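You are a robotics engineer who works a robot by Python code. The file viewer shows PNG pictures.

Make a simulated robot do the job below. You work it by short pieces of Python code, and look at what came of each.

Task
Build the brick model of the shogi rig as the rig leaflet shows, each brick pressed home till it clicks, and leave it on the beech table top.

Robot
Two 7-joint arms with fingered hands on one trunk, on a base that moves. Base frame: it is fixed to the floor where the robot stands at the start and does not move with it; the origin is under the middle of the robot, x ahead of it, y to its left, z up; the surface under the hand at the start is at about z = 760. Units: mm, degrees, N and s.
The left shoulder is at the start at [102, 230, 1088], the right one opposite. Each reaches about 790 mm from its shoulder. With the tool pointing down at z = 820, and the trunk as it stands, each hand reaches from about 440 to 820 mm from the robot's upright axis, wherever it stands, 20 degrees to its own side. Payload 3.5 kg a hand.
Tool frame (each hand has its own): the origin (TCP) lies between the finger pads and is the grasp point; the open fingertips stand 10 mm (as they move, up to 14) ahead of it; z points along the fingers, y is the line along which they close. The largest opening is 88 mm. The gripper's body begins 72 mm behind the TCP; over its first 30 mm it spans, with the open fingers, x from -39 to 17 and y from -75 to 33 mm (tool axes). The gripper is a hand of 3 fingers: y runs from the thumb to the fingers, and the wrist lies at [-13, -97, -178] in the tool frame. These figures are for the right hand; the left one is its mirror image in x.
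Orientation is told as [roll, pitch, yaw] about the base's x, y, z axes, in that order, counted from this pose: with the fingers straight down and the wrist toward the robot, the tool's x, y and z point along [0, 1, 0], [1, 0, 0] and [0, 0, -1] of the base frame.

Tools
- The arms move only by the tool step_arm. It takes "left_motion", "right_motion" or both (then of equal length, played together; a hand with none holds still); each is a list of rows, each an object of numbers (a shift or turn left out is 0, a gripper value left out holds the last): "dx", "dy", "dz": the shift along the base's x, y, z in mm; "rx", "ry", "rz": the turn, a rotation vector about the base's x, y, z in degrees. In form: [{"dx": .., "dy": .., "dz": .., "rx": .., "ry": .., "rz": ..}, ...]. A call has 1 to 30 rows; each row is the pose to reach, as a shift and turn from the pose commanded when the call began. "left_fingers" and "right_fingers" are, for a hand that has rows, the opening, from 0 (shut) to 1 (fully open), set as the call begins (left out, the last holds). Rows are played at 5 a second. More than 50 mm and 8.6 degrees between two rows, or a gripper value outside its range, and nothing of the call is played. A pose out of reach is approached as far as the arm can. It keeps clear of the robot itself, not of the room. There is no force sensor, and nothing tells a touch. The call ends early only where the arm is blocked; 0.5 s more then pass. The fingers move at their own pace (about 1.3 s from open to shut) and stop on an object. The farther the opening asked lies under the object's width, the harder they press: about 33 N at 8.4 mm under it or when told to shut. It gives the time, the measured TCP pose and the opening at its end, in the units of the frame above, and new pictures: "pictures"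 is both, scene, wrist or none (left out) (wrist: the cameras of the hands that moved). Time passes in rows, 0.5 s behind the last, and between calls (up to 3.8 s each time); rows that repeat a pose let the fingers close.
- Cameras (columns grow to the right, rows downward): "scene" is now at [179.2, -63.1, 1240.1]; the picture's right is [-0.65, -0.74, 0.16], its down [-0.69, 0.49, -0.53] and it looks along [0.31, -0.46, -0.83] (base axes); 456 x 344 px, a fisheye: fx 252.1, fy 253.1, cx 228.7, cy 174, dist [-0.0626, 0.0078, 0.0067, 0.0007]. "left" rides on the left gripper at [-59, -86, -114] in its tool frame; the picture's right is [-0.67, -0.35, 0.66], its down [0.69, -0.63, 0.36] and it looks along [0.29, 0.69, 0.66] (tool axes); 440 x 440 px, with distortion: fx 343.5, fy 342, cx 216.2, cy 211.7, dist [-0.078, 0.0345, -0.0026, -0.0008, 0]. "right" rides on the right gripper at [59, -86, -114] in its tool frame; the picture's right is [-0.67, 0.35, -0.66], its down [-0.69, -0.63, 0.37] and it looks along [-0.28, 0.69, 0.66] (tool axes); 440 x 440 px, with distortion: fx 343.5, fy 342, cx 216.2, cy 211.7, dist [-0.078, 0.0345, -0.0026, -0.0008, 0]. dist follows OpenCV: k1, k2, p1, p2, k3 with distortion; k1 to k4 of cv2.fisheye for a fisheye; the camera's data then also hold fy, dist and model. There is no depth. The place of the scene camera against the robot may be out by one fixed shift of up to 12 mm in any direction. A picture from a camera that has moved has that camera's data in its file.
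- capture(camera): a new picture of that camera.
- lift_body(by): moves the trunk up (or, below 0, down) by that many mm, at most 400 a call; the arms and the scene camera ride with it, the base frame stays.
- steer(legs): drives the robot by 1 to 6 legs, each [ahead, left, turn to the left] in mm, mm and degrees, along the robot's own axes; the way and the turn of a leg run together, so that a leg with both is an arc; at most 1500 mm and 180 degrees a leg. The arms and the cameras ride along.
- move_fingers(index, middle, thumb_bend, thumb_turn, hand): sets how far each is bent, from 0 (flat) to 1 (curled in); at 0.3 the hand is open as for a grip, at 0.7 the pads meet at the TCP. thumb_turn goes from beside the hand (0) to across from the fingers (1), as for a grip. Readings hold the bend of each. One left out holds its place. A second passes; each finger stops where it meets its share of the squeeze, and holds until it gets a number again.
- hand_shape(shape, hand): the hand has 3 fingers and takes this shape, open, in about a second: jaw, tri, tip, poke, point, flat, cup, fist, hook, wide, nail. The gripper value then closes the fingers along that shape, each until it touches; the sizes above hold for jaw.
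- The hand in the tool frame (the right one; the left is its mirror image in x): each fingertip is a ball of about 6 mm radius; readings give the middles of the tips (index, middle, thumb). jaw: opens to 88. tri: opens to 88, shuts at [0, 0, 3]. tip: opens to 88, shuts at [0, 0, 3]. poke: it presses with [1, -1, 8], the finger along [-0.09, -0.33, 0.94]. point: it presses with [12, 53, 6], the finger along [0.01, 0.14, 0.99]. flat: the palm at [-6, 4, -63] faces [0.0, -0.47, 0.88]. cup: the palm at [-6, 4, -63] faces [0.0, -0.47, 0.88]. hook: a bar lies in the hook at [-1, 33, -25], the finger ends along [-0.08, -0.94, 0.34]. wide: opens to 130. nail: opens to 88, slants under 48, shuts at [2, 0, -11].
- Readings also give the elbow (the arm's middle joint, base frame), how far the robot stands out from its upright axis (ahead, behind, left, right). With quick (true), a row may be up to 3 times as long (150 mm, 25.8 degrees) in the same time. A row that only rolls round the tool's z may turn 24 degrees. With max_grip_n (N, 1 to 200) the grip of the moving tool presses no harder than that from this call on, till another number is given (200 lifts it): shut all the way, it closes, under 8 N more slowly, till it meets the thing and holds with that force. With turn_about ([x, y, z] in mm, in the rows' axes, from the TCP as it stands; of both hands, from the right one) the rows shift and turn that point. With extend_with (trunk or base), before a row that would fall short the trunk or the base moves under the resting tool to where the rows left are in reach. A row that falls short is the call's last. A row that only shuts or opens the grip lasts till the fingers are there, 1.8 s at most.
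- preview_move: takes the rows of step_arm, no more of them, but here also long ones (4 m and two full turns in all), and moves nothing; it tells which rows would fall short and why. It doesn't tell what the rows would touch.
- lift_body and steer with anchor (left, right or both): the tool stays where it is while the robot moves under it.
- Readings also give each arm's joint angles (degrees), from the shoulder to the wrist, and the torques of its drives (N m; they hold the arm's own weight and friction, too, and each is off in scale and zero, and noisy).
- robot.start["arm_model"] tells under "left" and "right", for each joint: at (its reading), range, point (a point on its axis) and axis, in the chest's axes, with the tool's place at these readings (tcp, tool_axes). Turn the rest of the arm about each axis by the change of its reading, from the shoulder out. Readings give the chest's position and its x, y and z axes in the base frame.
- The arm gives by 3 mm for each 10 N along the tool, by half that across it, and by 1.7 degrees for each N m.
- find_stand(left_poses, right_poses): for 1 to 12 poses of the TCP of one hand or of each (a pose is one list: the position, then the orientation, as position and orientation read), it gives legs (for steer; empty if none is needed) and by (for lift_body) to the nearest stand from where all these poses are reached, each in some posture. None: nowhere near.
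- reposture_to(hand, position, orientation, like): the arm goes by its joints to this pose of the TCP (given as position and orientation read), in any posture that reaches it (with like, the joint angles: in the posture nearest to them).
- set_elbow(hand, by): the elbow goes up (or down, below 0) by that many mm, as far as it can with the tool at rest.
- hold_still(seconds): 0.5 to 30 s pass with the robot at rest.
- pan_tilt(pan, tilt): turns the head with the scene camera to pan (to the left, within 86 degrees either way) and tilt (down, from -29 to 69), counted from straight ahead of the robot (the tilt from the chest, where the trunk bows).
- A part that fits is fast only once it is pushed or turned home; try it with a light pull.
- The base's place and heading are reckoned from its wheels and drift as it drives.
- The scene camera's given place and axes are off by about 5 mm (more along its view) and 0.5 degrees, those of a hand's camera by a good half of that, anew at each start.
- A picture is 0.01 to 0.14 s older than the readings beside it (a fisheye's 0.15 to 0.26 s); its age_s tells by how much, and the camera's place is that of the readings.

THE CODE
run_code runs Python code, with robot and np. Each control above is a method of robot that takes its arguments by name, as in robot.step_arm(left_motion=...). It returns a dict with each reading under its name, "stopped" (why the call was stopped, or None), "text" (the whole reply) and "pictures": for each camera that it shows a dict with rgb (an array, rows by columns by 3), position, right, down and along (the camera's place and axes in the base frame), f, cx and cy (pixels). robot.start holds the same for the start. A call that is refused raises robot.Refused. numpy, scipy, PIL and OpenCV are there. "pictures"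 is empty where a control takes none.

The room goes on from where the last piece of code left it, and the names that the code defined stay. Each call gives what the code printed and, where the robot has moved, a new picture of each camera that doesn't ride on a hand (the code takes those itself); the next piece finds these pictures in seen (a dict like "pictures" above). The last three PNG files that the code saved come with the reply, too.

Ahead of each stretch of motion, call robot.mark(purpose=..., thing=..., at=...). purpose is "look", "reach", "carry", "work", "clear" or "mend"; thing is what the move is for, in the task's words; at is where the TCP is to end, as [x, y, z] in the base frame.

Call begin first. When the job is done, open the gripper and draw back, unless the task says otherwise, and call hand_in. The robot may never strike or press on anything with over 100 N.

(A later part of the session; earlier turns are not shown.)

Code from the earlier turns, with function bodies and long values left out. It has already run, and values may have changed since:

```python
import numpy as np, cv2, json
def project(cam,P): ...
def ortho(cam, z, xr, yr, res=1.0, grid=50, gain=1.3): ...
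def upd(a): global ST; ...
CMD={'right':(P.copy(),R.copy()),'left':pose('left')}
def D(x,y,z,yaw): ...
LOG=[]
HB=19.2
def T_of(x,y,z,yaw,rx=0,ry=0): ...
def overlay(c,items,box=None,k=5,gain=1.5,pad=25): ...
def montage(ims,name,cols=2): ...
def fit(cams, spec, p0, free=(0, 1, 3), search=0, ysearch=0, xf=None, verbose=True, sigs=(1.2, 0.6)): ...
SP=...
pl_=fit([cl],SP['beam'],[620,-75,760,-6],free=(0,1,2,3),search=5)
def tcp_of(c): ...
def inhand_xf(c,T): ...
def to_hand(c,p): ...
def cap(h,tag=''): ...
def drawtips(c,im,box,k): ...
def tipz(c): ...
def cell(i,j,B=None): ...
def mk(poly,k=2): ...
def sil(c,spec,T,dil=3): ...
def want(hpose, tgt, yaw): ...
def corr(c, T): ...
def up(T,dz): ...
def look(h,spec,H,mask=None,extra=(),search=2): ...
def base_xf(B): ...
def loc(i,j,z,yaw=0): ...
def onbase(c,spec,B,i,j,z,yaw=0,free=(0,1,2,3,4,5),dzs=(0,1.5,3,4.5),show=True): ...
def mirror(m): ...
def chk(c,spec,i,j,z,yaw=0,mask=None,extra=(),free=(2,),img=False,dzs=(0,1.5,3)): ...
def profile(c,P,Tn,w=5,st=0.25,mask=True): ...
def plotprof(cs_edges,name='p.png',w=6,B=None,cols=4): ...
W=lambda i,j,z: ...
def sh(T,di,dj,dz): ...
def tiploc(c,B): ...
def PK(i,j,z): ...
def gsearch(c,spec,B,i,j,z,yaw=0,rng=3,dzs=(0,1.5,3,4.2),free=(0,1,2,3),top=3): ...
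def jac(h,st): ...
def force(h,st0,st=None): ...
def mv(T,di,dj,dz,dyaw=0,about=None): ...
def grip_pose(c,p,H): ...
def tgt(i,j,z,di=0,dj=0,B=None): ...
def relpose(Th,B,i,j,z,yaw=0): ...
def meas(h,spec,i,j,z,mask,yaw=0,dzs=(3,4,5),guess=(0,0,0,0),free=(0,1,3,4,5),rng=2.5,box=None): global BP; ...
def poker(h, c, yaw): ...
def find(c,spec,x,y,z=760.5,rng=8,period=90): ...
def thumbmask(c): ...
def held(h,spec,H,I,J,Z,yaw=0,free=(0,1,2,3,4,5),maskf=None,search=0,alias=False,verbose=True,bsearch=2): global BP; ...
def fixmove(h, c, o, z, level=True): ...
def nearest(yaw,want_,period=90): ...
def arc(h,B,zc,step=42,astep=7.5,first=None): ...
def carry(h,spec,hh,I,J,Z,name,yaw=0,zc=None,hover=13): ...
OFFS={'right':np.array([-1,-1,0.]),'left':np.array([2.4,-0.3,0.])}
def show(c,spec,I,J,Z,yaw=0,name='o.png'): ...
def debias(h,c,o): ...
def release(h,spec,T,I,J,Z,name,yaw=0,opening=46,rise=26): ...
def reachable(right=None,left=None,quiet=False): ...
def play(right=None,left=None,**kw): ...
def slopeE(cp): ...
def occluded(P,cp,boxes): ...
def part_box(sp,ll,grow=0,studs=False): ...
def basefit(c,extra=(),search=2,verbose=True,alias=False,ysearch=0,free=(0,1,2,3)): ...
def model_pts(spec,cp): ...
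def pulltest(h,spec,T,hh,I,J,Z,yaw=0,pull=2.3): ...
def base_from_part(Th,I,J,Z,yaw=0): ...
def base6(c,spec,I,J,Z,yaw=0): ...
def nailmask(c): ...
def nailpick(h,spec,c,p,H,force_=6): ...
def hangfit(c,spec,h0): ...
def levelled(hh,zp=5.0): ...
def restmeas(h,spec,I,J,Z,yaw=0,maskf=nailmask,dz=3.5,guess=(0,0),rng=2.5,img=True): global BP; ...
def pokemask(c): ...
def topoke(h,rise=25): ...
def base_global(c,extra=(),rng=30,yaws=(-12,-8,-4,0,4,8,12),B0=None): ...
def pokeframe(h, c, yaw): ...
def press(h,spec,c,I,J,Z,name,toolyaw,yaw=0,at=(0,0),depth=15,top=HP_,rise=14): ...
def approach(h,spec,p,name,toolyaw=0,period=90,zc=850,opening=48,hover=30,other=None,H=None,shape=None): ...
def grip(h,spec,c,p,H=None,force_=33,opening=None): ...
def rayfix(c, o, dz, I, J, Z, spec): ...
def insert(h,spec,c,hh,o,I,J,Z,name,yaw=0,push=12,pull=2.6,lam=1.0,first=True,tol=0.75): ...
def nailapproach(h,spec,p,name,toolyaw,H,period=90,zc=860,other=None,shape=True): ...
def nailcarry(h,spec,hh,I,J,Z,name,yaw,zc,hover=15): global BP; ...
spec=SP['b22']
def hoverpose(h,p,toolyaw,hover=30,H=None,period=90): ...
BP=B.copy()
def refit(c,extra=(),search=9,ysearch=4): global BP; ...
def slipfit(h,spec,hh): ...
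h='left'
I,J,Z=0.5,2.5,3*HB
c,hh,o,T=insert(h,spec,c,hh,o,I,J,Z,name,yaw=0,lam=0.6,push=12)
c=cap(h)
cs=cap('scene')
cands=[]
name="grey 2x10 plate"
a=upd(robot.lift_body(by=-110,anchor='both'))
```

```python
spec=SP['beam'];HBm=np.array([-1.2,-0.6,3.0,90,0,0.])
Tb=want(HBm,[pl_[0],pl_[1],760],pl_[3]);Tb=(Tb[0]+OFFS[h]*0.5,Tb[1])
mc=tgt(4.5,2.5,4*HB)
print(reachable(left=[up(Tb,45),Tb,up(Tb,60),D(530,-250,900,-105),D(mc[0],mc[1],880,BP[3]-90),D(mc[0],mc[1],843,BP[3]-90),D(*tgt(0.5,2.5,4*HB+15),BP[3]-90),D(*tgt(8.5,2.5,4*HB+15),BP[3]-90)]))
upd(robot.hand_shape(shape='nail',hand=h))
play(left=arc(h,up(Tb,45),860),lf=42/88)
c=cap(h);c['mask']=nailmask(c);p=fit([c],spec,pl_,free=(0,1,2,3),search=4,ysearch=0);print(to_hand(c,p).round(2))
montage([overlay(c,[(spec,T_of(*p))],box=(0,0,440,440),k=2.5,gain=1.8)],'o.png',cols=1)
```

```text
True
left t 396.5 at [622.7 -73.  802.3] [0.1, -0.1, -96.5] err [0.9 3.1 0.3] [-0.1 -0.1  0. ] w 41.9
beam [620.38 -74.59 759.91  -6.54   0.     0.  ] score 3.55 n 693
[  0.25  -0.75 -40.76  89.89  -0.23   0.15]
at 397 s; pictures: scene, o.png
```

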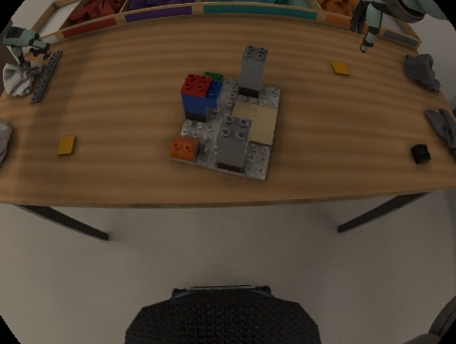

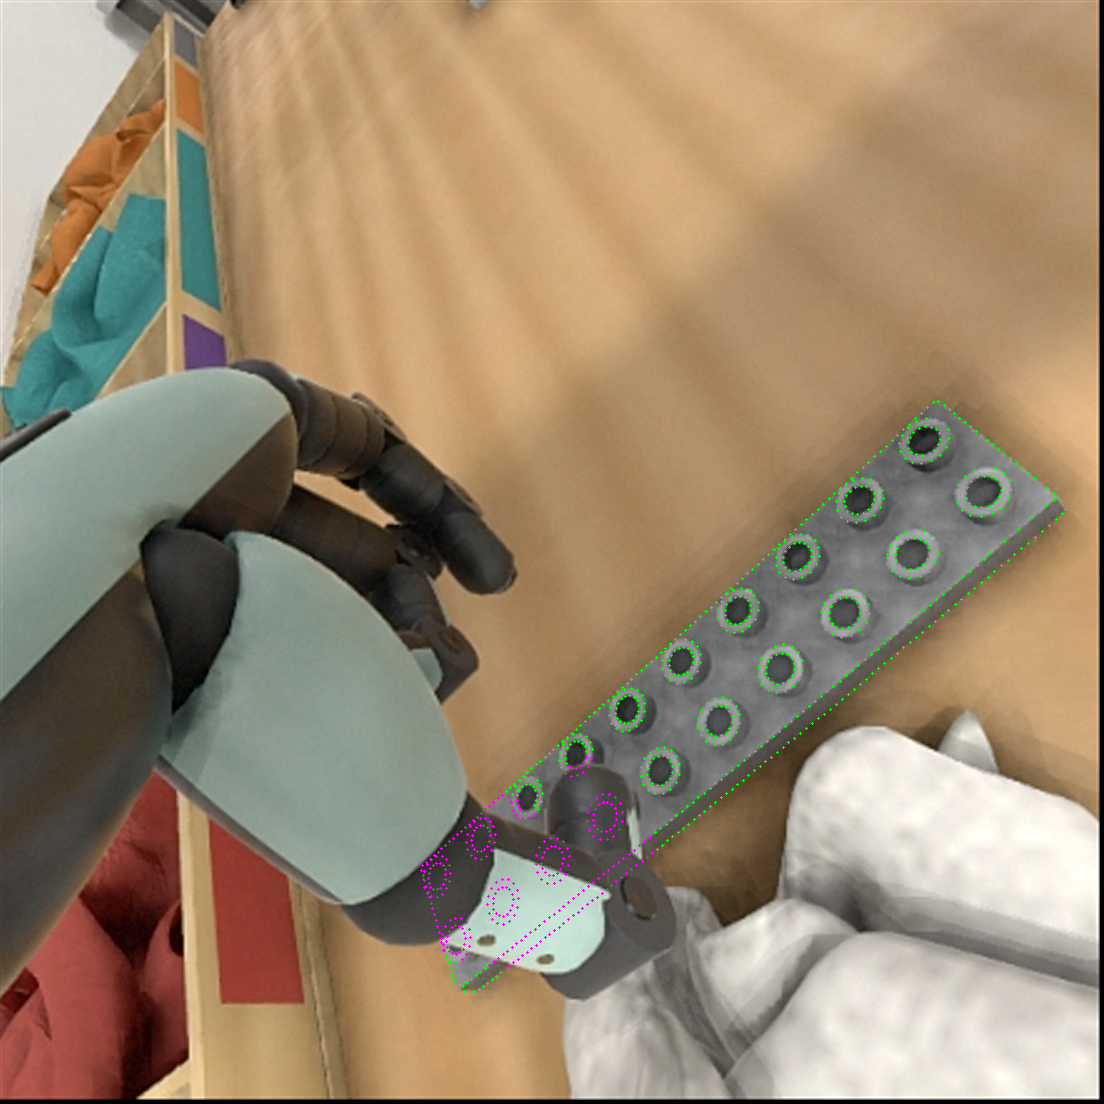

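```python
Tg=grip_pose(c,p,HBm);P,R=tcp_of(c);Tw=want(HBm,p[:3],p[3]);print(Tw[0]+c['tips']@Tw[1].T,c['position'])
montage([ortho(c,760,(560,680),(-120,0),res=0.15,grid=10),ortho(c,772,(560,680),(-120,0),res=0.15,grid=10)],'o.png')
```

```text
[[ 616.73325853 -102.85798274  768.00999898]
 [ 629.01676633  -73.86892556  795.90999898]
 [ 623.92918714  -48.02078176  767.50999898]] [572.8  19.1 915.6]
at 397 s; pictures: o.png
```

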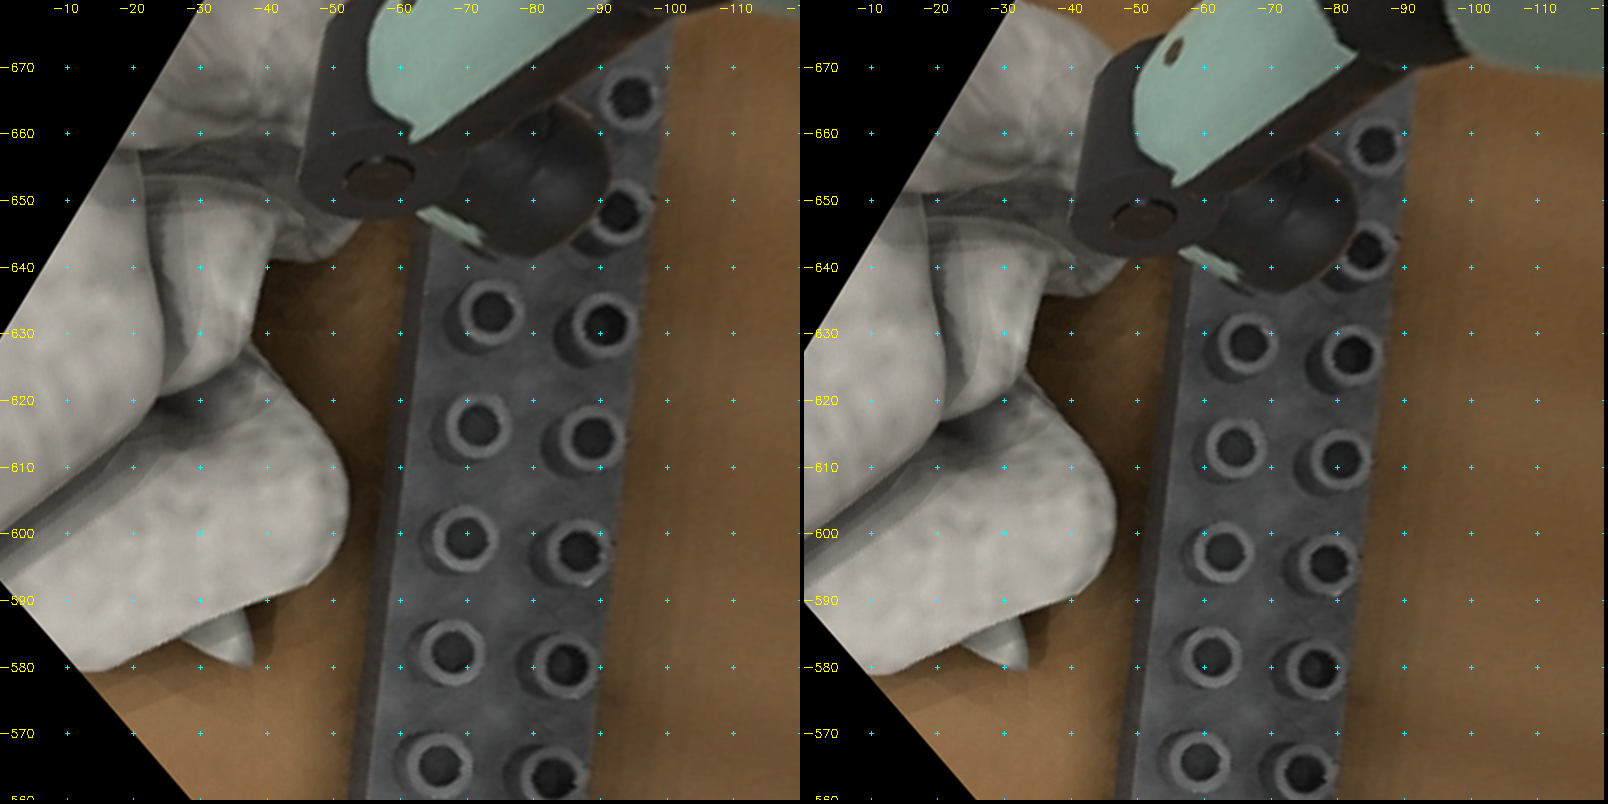

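```python
def beamfit(c,h0,rxs=range(-21,22,3),verbose=True):
    best=None
    for rx in rxs:
        q=fit([c],SP['beam'],[h0[0],h0[1]-5*np.sin(np.radians(h0[4]))+5*np.sin(np.radians(rx)),min(h0[2],1.5),h0[3],rx,0],free=(0,1,2,3,4,5),xf=inhand_xf,search=2,verbose=False,sigs=(1.2,0.6))
        if best is None or fit.score>best[0]:best=(fit.score,q)
    if verbose:print('  hanging',best[1].round(2),'%.2f'%best[0])
    c['Th']=inhand_xf(c,T_of(*best[1]));return best[1]
T=grip_pose(c,p,HBm);d=CMD[h][0][2]-T[0][2]
play(left=[up(T,d*0.7),up(T,d*0.4),up(T,10),up(T,4),up(T,1),T])
c=cap(h);c['mask']=nailmask(c);p=fit([c],spec,p,free=(0,1,2,3),search=1.5);print('  rel',to_hand(c,p).round(2))
print(c['tips'],(tcp_of(c)[0]+c['tips']@tcp_of(c)[1].T).round(1))
montage([overlay(c,[(spec,T_of(*p))],box=(0,0,440,440),k=2.5,gain=1.8)],'o.png',cols=1)
```

```text
left t 398.5 at [622.4 -76.3 760.1] [-0.5, -0.1, -96.6] err [0.7 1.3 1.9] [-0.2  0.3  0.1] w 41.9
beam [620.12 -74.1  760.63  -6.47   0.     0.  ] score 3.39 n 699
  rel [-2.380e+00 -1.500e-01  1.700e+00  8.996e+01  3.900e-01  1.000e-02]
[[ -1.   27.3 -11.1]
 [  7.9  -2.9 -39. ]
 [ -0.1 -28.  -10.6]] [[ 616.  -103.5  770. ]
 [ 628.4  -74.5  797.9]
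 [ 623.1  -48.6  769.5]]
at 398 s; pictures: scene, o.png
```

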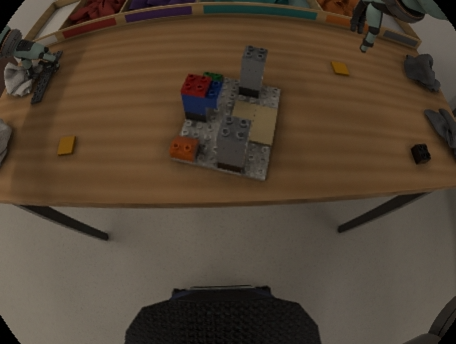

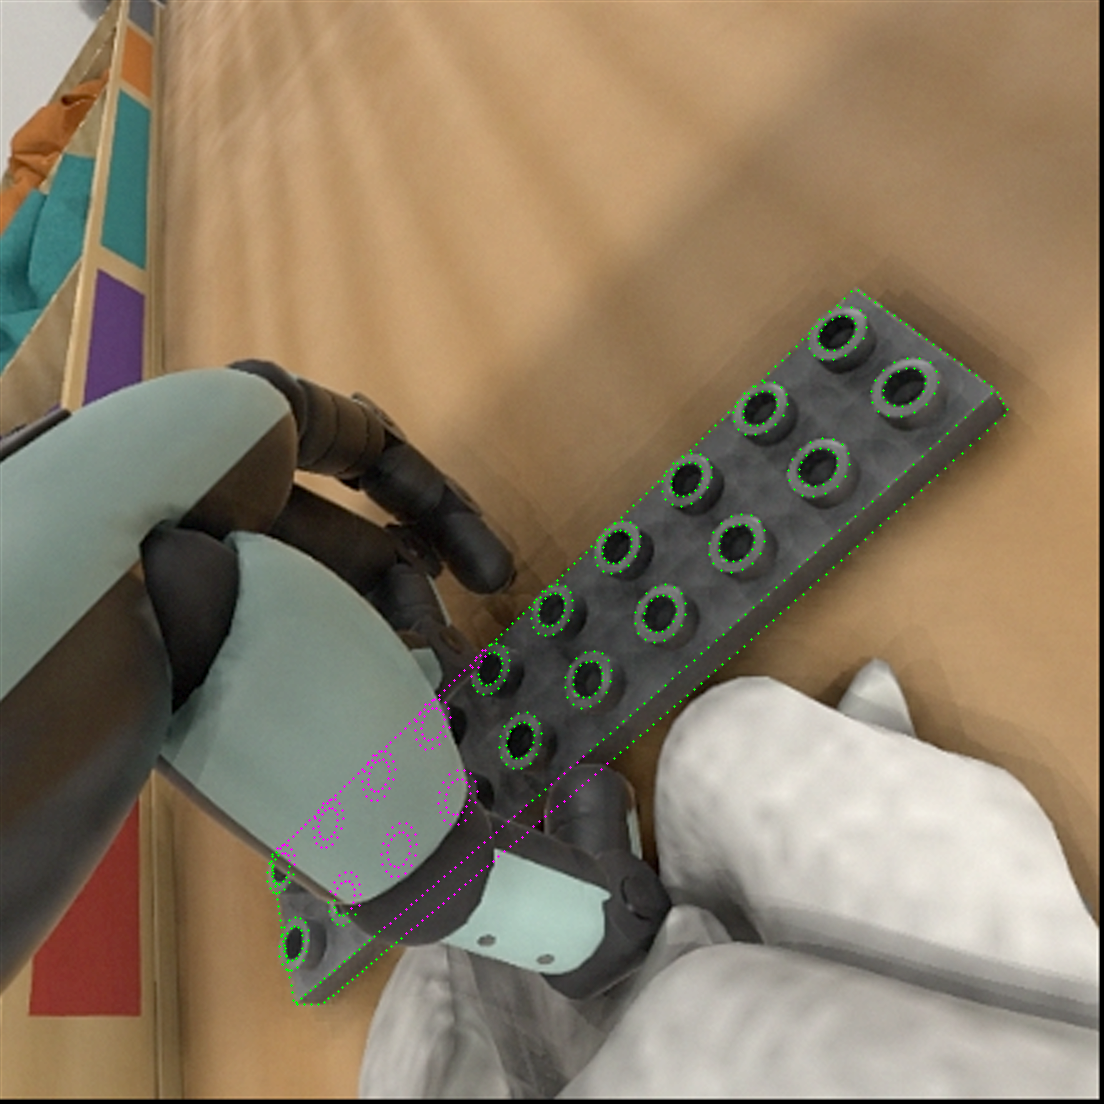

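```python
T2=grip_pose(c,p,HBm);T=(T2[0],T[1])
play(left=[T])
play(left=[T]*3,lf=0,max_grip_n=6)
c=cap(h);c['mask']=nailmask(c);p=fit([c],spec,p,free=(0,1,3),search=2);h0=to_hand(c,p);print('  rel',h0.round(2),c['tips'])
robot.mark(purpose="carry",thing=name,at=list(tgt(4.5,2.5,4*HB)))
play(left=[up(T,dz) for dz in (4,11,19)])
c=cap(h);c['mask']=nailmask(c);hh=beamfit(c,h0);print(c['tips'])
montage([overlay(c,[(spec,c['Th'])],box=(0,0,440,440),k=2.5,gain=1.8)],'o.png',cols=1)
```

```text
left t 398.8 at [620.8 -75.2 758.9] [-0.5, -0.1, -96.5] err [-1.4  1.3  2. ] [-0.2  0.3  0.2] w 41.9
left t 400.6 at [621.5 -74.3 759.3] [-0.5, -0.1, -96.5] err [-0.7  2.2  2.4] [-0.2  0.3  0.2] w 25.1
beam [620.72 -73.84 760.63  -6.81   0.     0.  ] score 3.34 n 681
  rel [-2.45e+00 -2.30e-01  1.42e+00  8.96e+01  4.10e-01  8.00e-02] [[ -1.7  18.2 -10.5]
 [  7.9  -2.9 -44.8]
 [ -0.4 -21.5 -11.1]]
left t 401.6 at [622.  -73.7 777.9] [-0.5, -0.1, -96.5] err [-0.2  2.8  2. ] [-0.2  0.3  0.2] w 24.5
  hanging [-2.540e+00 -7.000e-02  1.390e+00  8.995e+01  2.710e+00  6.100e-01] 3.32
[[ -1.7  18.2 -10.5]
 [  8.6  -2.2 -49.7]
 [ -0.4 -21.5 -11.1]]
at 402 s; pictures: scene, o.png
```

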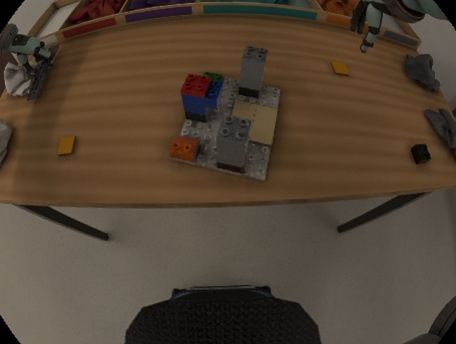

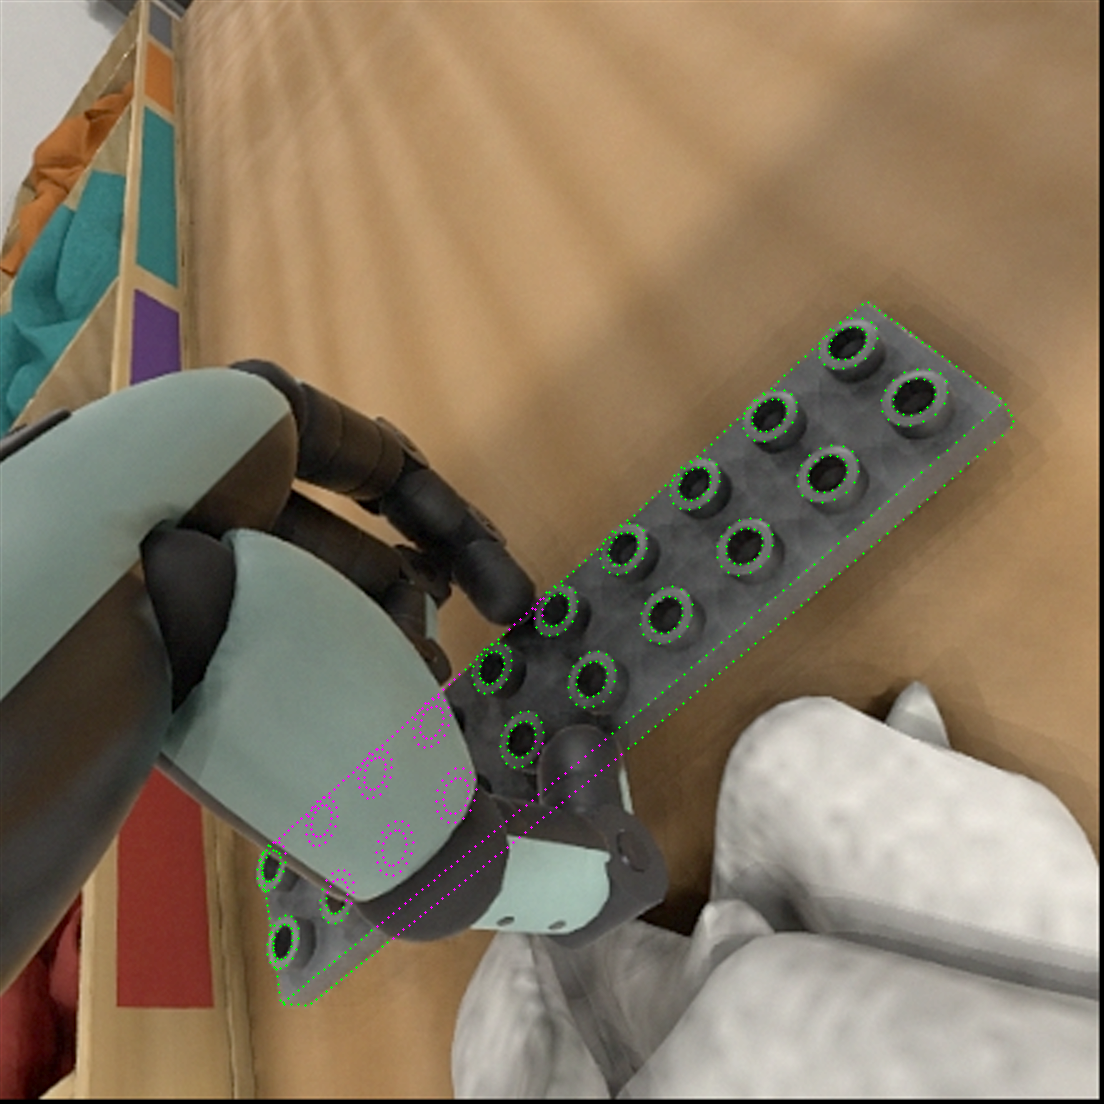

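```python
I,J,Z=4.5,2.5,4*HB
def levelled2(hh,zp=5.0):
    t,R=T_of(*hh);piv=t+R@[0,0,zp];return np.r_[piv-[0,0,zp],hh[3],0,0]
T=want(levelled(hh),tgt(I,J,Z+28),BP[3]);T=(T[0]+OFFS[h],T[1])
path=arc(h,T,925,step=30,astep=5);print(len(path),[q[0].round().tolist() for q in path])
k=[i for i,q in enumerate(path) if q[0][1]<-270][0]
play(left=path[:k])
c=cap(h);c['mask']=nailmask(c);hh=beamfit(c,hh,rxs=range(-9,40,3))
if abs(hh[4])<12 and fit.score>0:
    play(left=path[k:])
    c=cap(h);c['mask']=nailmask(c);hh=beamfit(c,hh,rxs=range(-9,30,3))
    B=refit(c,[(spec,c['Th'])],search=5,ysearch=0)
    print('hang',relpose(c['Th'],B,I,J,Z,0).round(2),'level',relpose(inhand_xf(c,T_of(*levelled(hh))),B,I,J,Z,0).round(2))
montage([overlay(c,[(spec,c['Th']),(SP['model'],T_of(*BP))],box=(0,0,440,440),k=2.5,gain=1.8)],'o.png',cols=1)
```

```text
22 [[622.0, -78.0, 789.0], [619.0, -82.0, 805.0], [614.0, -90.0, 821.0], [606.0, -103.0, 836.0], [596.0, -119.0, 850.0], [584.0, -138.0, 861.0], [572.0, -159.0, 872.0], [558.0, -182.0, 880.0], [543.0, -205.0, 887.0], [528.0, -230.0, 893.0], [513.0, -254.0, 897.0], [497.0, -280.0, 900.0], [482.0, -304.0, 902.0], [467.0, -329.0, 904.0], [453.0, -352.0, 904.0], [439.0, -375.0, 903.0], [426.0, -396.0, 901.0], [414.0, -416.0, 898.0], [403.0, -434.0, 894.0], [393.0, -449.0, 888.0], [386.0, -462.0, 881.0], [382.0, -467.0, 870.0]]
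left t 404.3 at [ 510.  -251.4  900.6] [-0.4, 0.3, -106.0] err [-2.9  3.1  3.5] [ 0.3  0.2 -0. ] w 24.5
  hanging [-2.42  0.61  1.02 90.17  8.85  0.59] 3.54
left t 407.7 at [ 380.3 -464.7  872.4] [0.1, -0.2, -115.2] err [-1.7  2.8  2.6] [-0.2 -0.   0.1] w 24.5
  hanging [-2.21  0.83  1.08 89.25  9.2  -0.12] 3.49
base [ 388.   -448.93  760.95  -25.46    0.      0.  ] 3.64
hang [ 0.15 -0.87 28.69 -0.16 -0.28 -9.48] level [-0.65 -0.87 28.62 -0.2  -0.25 -0.28]
at 408 s; pictures: scene, o.png
```

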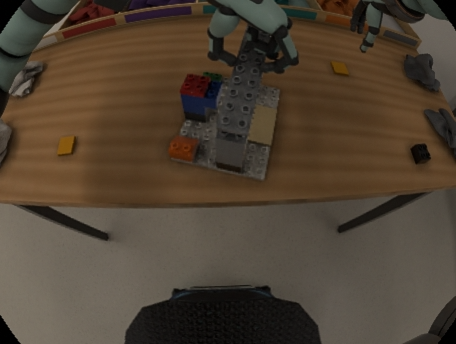

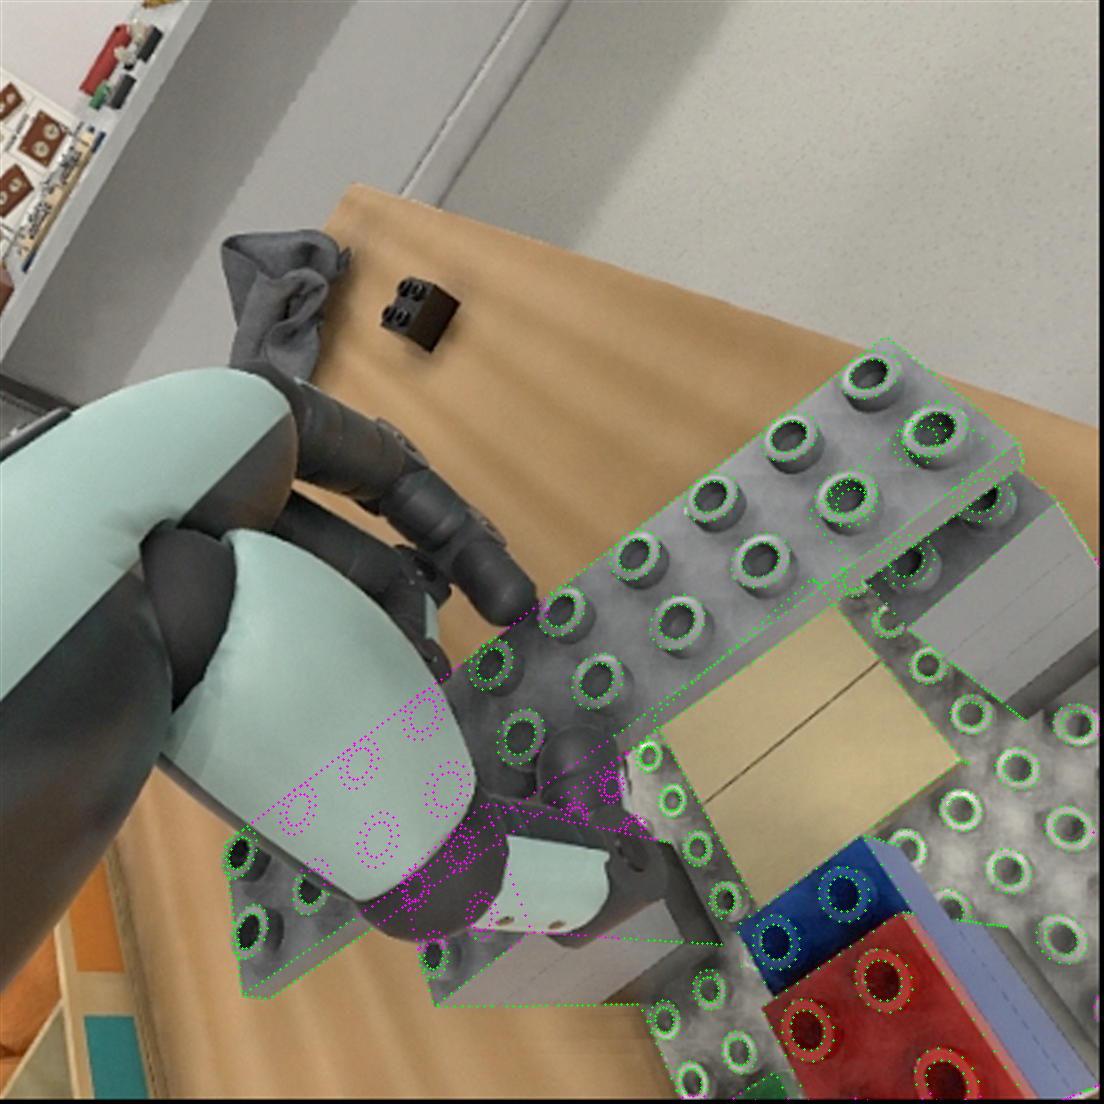

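```python
def beammeas(hh,rxs=range(-3,13,3)):
    c=cap(h);c['mask']=nailmask(c);hh=beamfit(c,hh,rxs=rxs)
    B=refit(c,[(spec,c['Th'])],search=3,ysearch=0)
    oh=relpose(c['Th'],B,I,J,Z,0);c['Tl']=inhand_xf(c,T_of(*levelled(hh)));ol=relpose(c['Tl'],B,I,J,Z,0)
    print('hang',oh.round(2),'level',ol.round(2))
    montage([overlay(c,[(spec,c['Th']),(SP['model'],T_of(*BP))],box=(60,90,440,440),k=3,gain=1.8)],'o.png',cols=1)
    return c,hh,ol
ol=relpose(inhand_xf(c,T_of(*levelled(hh))),B,I,J,Z,0)
T=fixmove(h,c,ol,8.0,level=False)
play(left=[up(T,14),up(T,9),up(T,5),up(T,2),T])
c,hh,ol=beammeas(hh)
```

```text
left t 409.1 at [ 382.3 -464.4  849.3] [0.0, -0.2, -115.1] err [-0.6  2.6  0.1] [-0.2  0.1 -0. ] w 20.4
  hanging [-2.530e+00 -1.420e+00 -1.390e+00  8.978e+01 -1.900e-01 -8.000e-02] 3.29
base [ 387.85 -449.14  761.79  -25.46    0.      0.  ] 3.75
hang [-1.    1.24  3.79  0.32 -0.31 -0.05] level [-0.98  1.25  3.79  0.32 -0.23 -0.24]
at 409 s; pictures: scene, o.png
```

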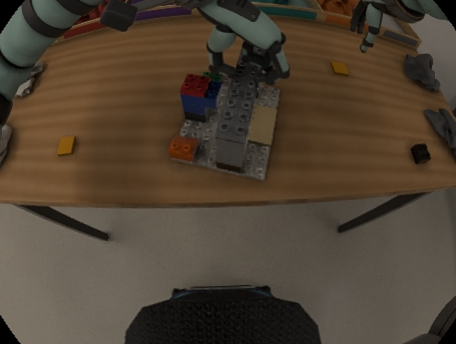

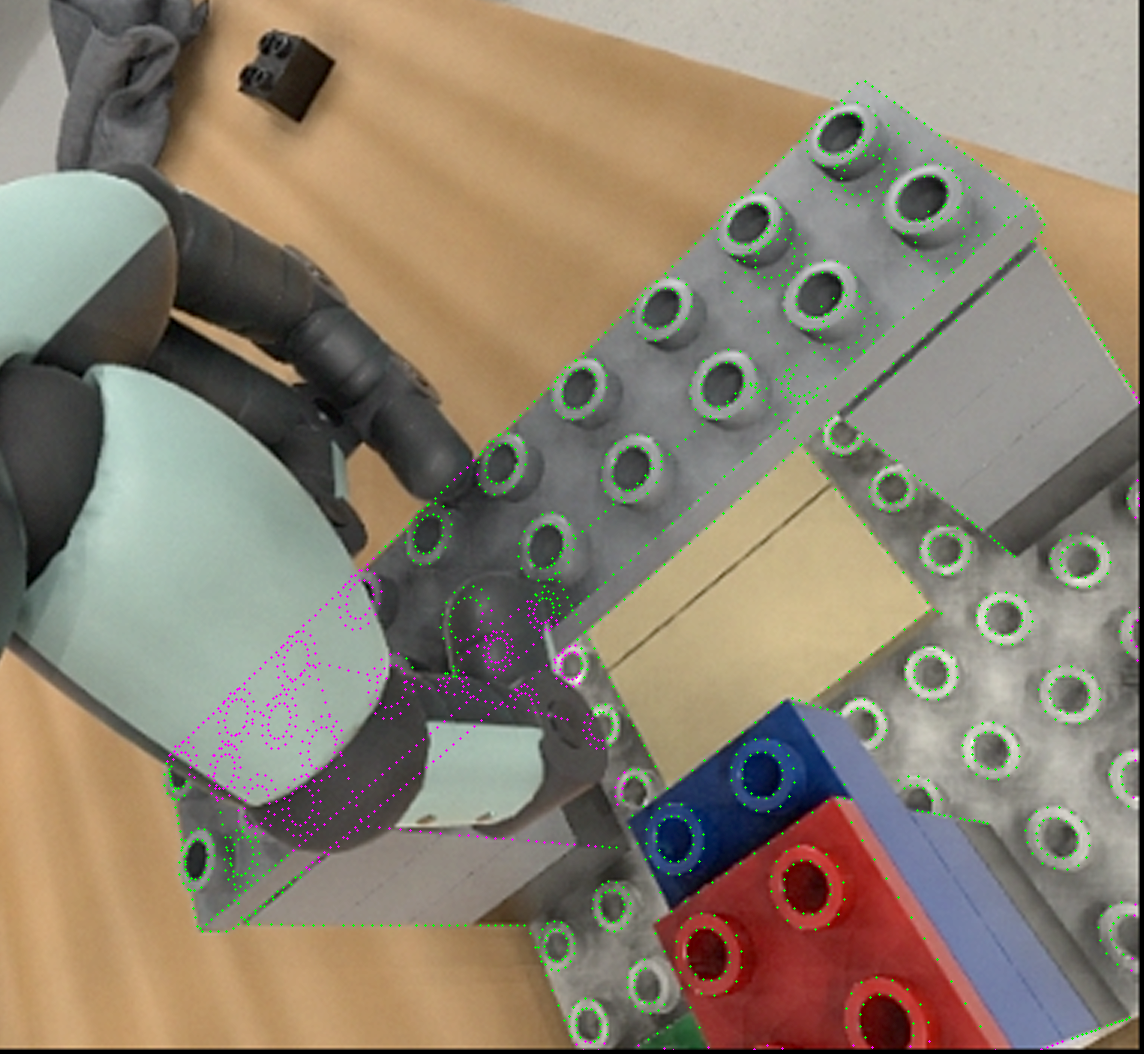

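```python
robot.mark(purpose="mend",thing=name,at=list(mv(CMD[h],1,-1.2,-7)[0]))
T0=CMD[h];T=mv(T0,0,-1.0,-7)
play(left=[up(T0,0.5),up(T0,0.5),mv(T0,0,-1.0,-3),T],lf=40/88)
play(left=[T]*2,lf=0,max_grip_n=6)
hh[2]+=7
def beamrest(maskf=nailmask,guess=(0,0)):
    c=cap(h);c['mask']=maskf(c);n0=np.array(loc(I,J,Z,0))
    B=refit(c,[(spec,loc(I,J,Z+4,0))],search=3,ysearch=0)
    p=fit([c],spec,n0+[guess[0],guess[1],3.6,0,0,0],free=(0,1,3),xf=base_xf(B),verbose=False,search=2.5,sigs=(0.9,0.6));s1=fit.score
    p6=fit([c],spec,p,free=(0,1,2,3,4,5),xf=base_xf(B),verbose=False,sigs=(0.9,0.6))
    print('  rest',(p-n0)[[0,1,3]].round(2),'%.2f'%s1,'| free',(p6-n0).round(2),'%.2f'%fit.score)
    c['Th']=base_xf(B)(c,T_of(*p6));c['free']=p6-n0
    montage([overlay(c,[(spec,c['Th'])],box=(60,90,440,440),k=3,gain=1.8)],'o.png',cols=1)
    return c,p-n0
c,o=beamrest();print(c['tips'])
```

```text
left t 410.6 at [ 382.6 -466.9  844.6] [0.1, -0.2, -115.1] err [0.1 1.  2.4] [-0.2 -0.  -0. ] w 40.5
left t 411.9 at [ 381.7 -465.4  845.1] [0.1, -0.2, -115.1] err [-0.8  2.5  2.9] [-0.2 -0.  -0. ] w 26.6
base [ 388.09 -449.03  761.51  -25.43    0.      0.  ] 3.65
  rest [-1.21 -0.54 -0.19] 3.34 | free [-1.24 -0.44  3.67 -0.23  0.2   0.06] 3.34
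[[ -2.3  18.2  -9.5]
 [  8.8  -3.3 -42.4]
 [ -1.5 -21.3 -10.6]]
at 412 s; pictures: scene, o.png
```

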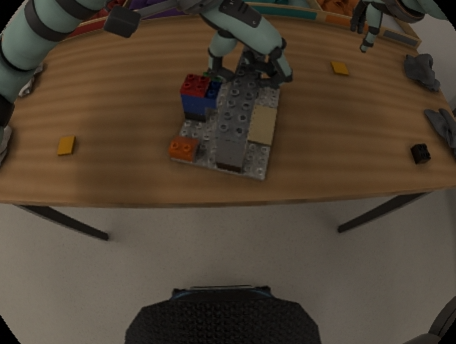

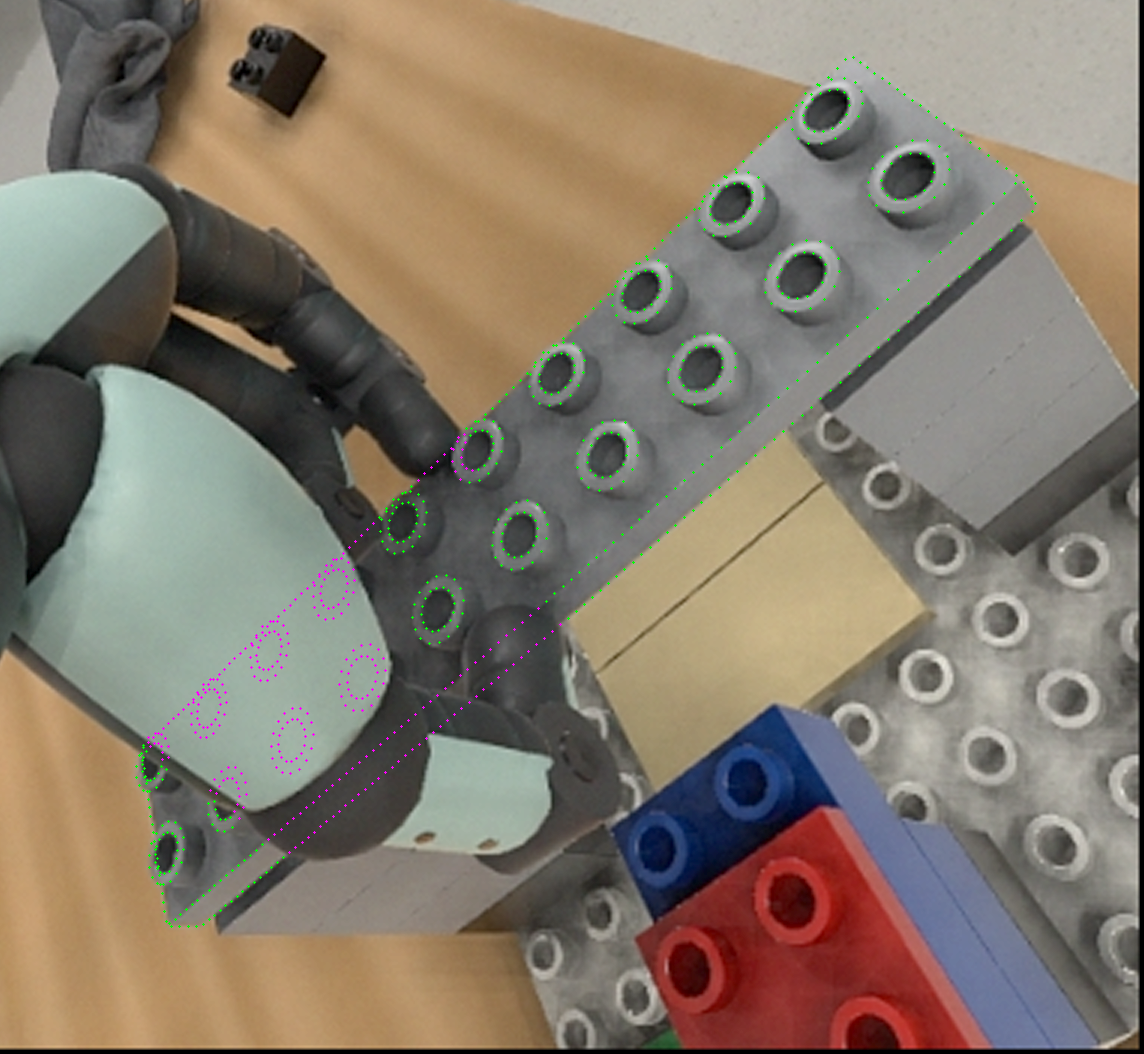

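```python
play(left=[mv(CMD[h],1.2,0.5,0.2)])
c,o=beamrest()
```

```text
left t 412.4 at [ 382.5 -465.6  846.3] [0.1, -0.2, -115.2] err [-1.3  2.4  3.9] [-0.2 -0.  -0.1] w 25.5
base [ 389.05 -449.04  761.13  -25.53    0.      0.  ] 3.66
  rest [-0.92 -0.42  0.05] 3.36 | free [-0.99 -0.24  3.8   0.03  0.12  0.04] 3.37
at 412 s; pictures: scene, o.png
```

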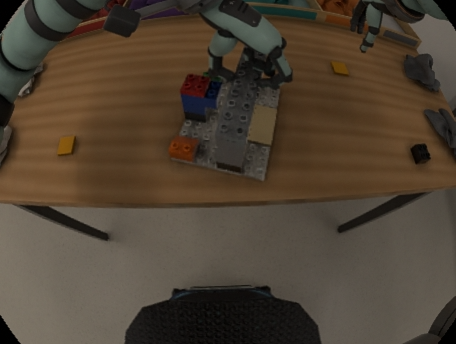

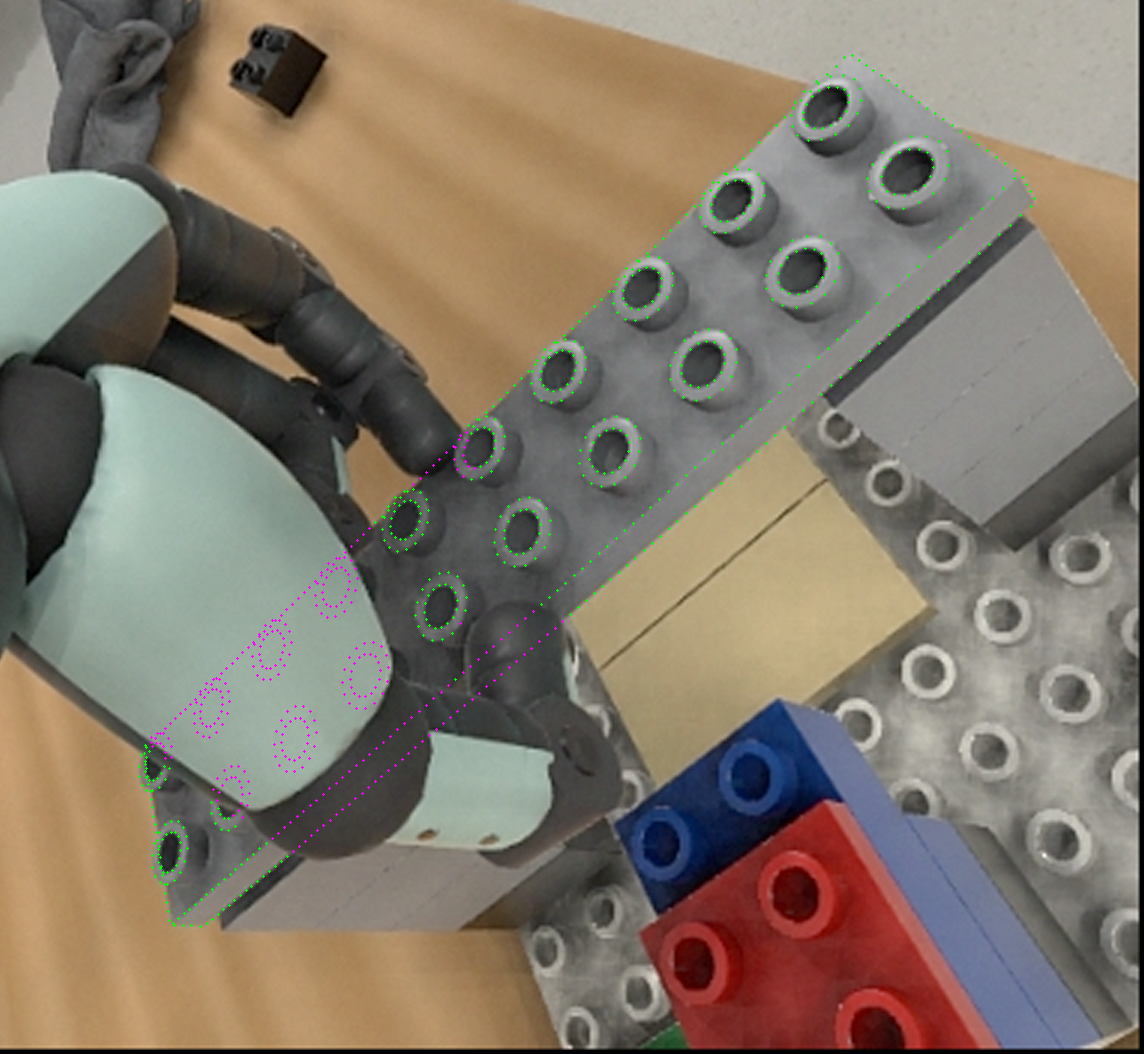

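```python
def rel6(c,spec,I,J,Z,yaw=0,dz=3.7):
    n0=np.array(loc(I,J,Z,yaw));cb=dict(c);cb['mask']=c['mask']|sil(c,spec,c['Th'],3)
    B6=fit([cb],SP['model'],c['B'],free=(0,1,2,3,4,5),verbose=False,sigs=(0.9,0.6));s=fit.score
    p=fit([c],spec,n0+[c['free'][0],c['free'][1],dz,0,0,0],free=(0,1,3),xf=base_xf(B6),verbose=False,search=1,sigs=(0.9,0.6))
    p6=fit([c],spec,p,free=(0,1,2,3,4,5),xf=base_xf(B6),verbose=False,sigs=(0.9,0.6))
    print('  B6',B6.round(2),'%.2f'%s,'rest',(p-n0)[[0,1,3]].round(2),'free',(p6-n0).round(2));return p-n0
o6=rel6(c,spec,I,J,Z)
d=-(o6[:2]+o[:2])/2
T0=CMD[h];play(left=[up(T0,2.5),mv(T0,d[0],d[1],2.5),mv(T0,d[0],d[1],1.5)])
c,o=beamrest();o6=rel6(c,spec,I,J,Z)
```

```text
B6 [ 3.8896e+02 -4.4894e+02  7.6100e+02 -2.5510e+01  1.8000e-01  2.0000e-01] 3.75 rest [-1.21 -0.36 -0.14] free [-1.26 -0.16  3.94  0.01  0.1  -0.23]
left t 413.3 at [ 383.3 -465.4  845.1] [0.1, -0.2, -115.2] err [-1.6  2.7  1.2] [-0.2 -0.  -0.1] w 25.1
base [ 388.06 -448.69  759.81  -25.47    0.      0.  ] 3.68
  rest [1.13 0.2  1.02] 3.34 | free [ 1.08  0.29  3.86  0.94 -0.53  0.09] 3.38
  B6 [ 3.8793e+02 -4.4858e+02  7.5978e+02 -2.5450e+01  1.9000e-01  2.5000e-01] 3.82 rest [0.8  0.33 0.8 ] free [ 0.78  0.36  3.92  0.92 -0.59 -0.21]
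at 413 s; pictures: scene, o.png
```

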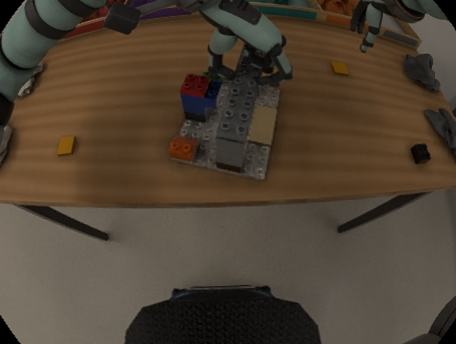

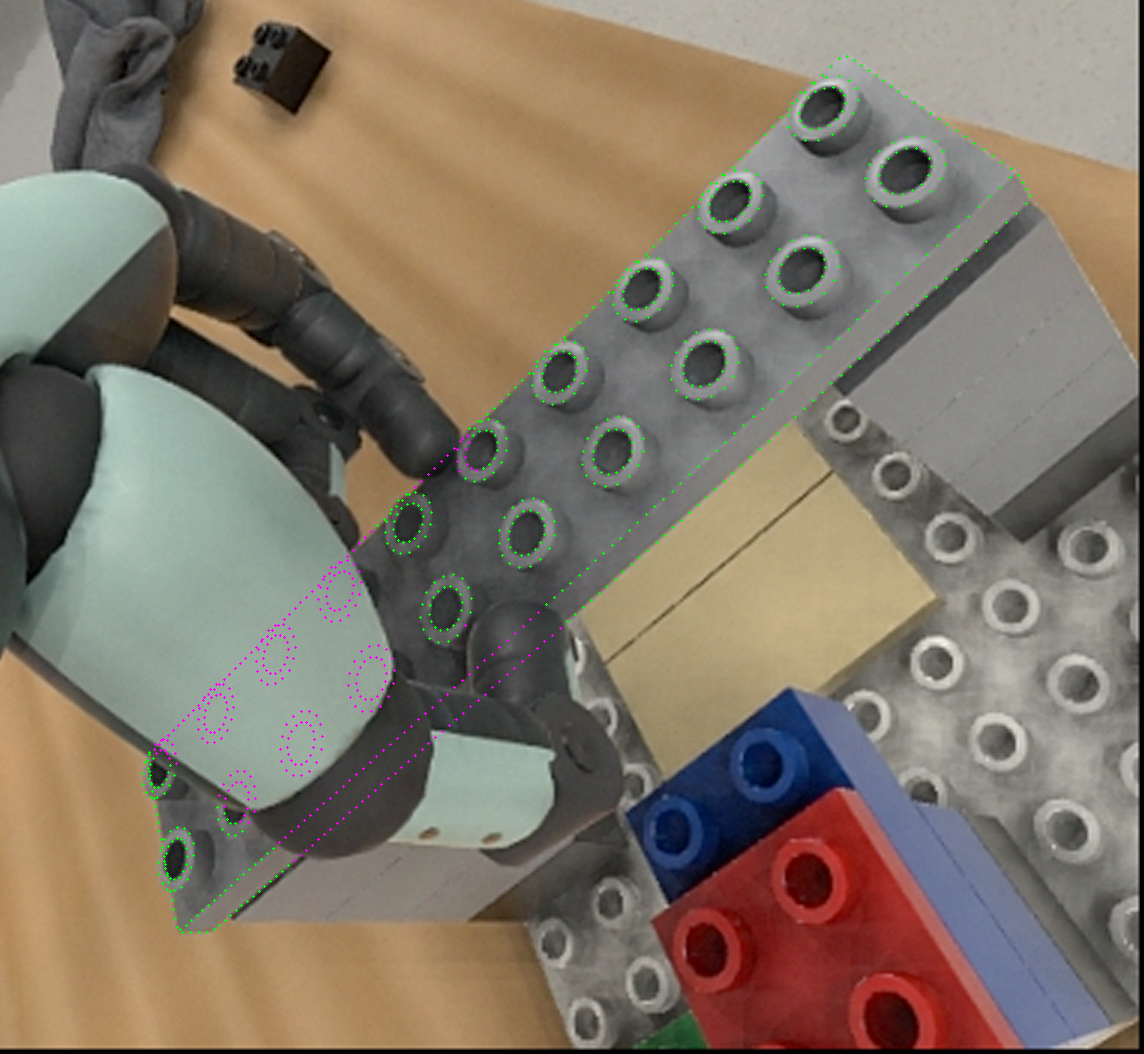

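```python
T0=CMD[h];T1=mv(T0,-0.85,-0.3,0,dyaw=-0.88)
play(left=[up(T1,0.7),T1])
c,o=beamrest();o6=rel6(c,spec,I,J,Z)
```

```text
left t 413.9 at [ 382.2 -466.4  845.9] [0.0, -0.2, -115.9] err [-1.8  1.6  2. ] [-0.2  0.1  0.1] w 25.2
base [ 386.79 -449.65  760.28  -25.36    0.      0.  ] 3.72
  rest [ 0.39 -0.05  0.08] 3.31 | free [ 0.43 -0.19  3.36  0.05  0.09  0.07] 3.35
  B6 [ 3.8667e+02 -4.4960e+02  7.6020e+02 -2.5360e+01  1.2000e-01  2.4000e-01] 3.82 rest [ 0.09 -0.01 -0.1 ] free [ 0.16 -0.17  3.46  0.05  0.09 -0.19]
at 414 s; pictures: scene, o.png
```

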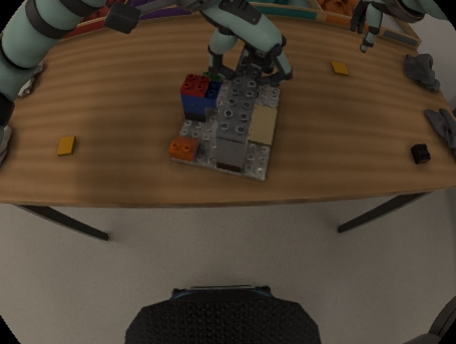

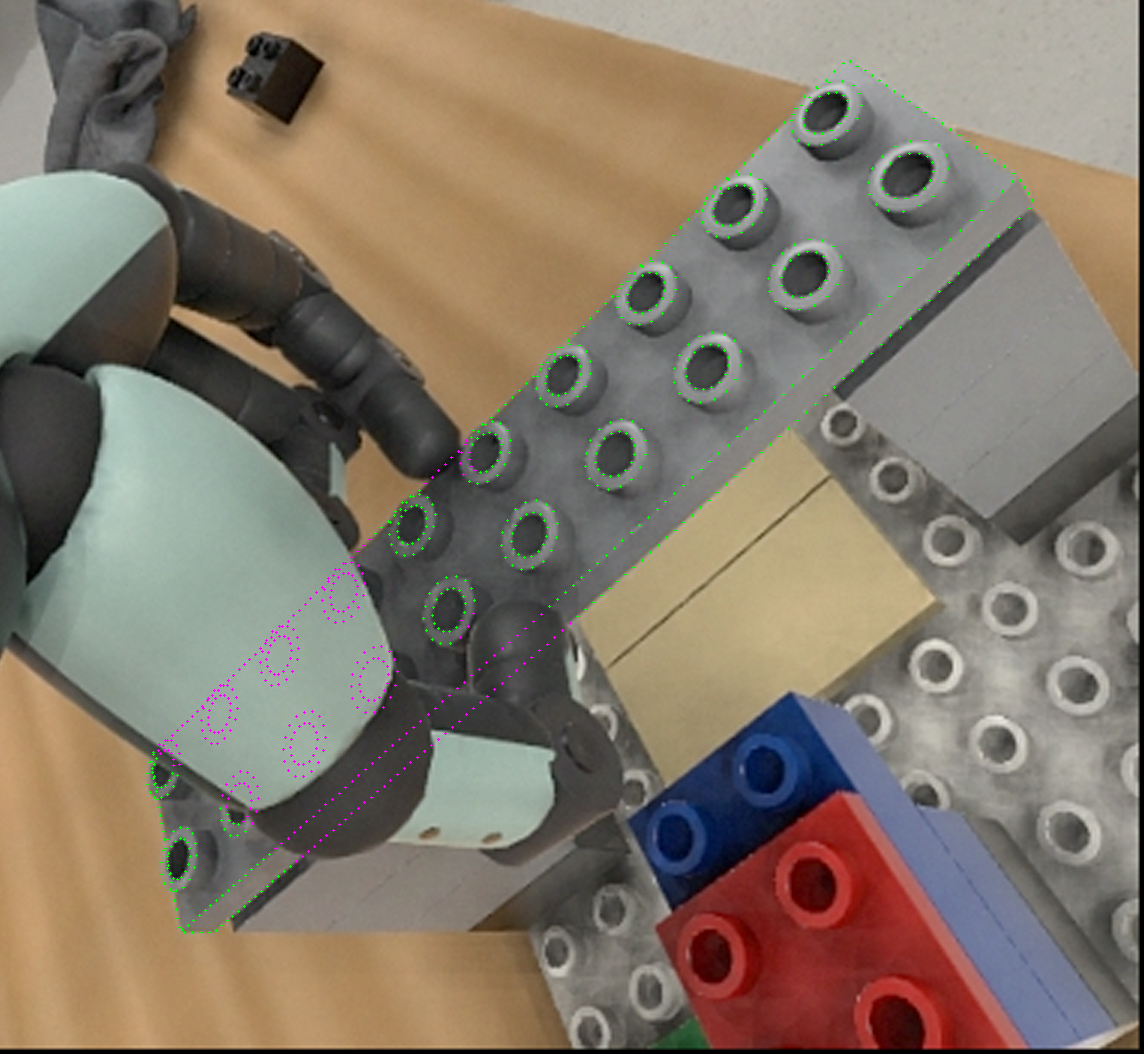

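```python
robot.mark(purpose="work",thing=name,at=list(CMD[h][0]))
topoke('left',rise=38)
c,o=beamrest(pokemask);o6=rel6(c,spec,I,J,Z)
```

```text
left t 416.1 at [ 384.  -467.5  884.9] [0.0, -0.1, -115.9] err [-0.   0.5  3. ] [-0.1  0.   0.1] w 41.8
base [ 387.54 -448.98  760.51  -25.55    0.      0.  ] 3.53
  rest [ 0.49 -0.24  0.2 ] 3.53 | free [ 0.48 -0.16  3.47  0.09  0.73  0.24] 3.55
  B6 [ 3.8734e+02 -4.4866e+02  7.6080e+02 -2.5490e+01  3.2000e-01  2.8000e-01] 3.71 rest [ 0.09  0.04 -0.06] free [ 0.18 -0.11  3.23  0.03  0.56 -0.15]
at 418 s; pictures: scene, o.png
```

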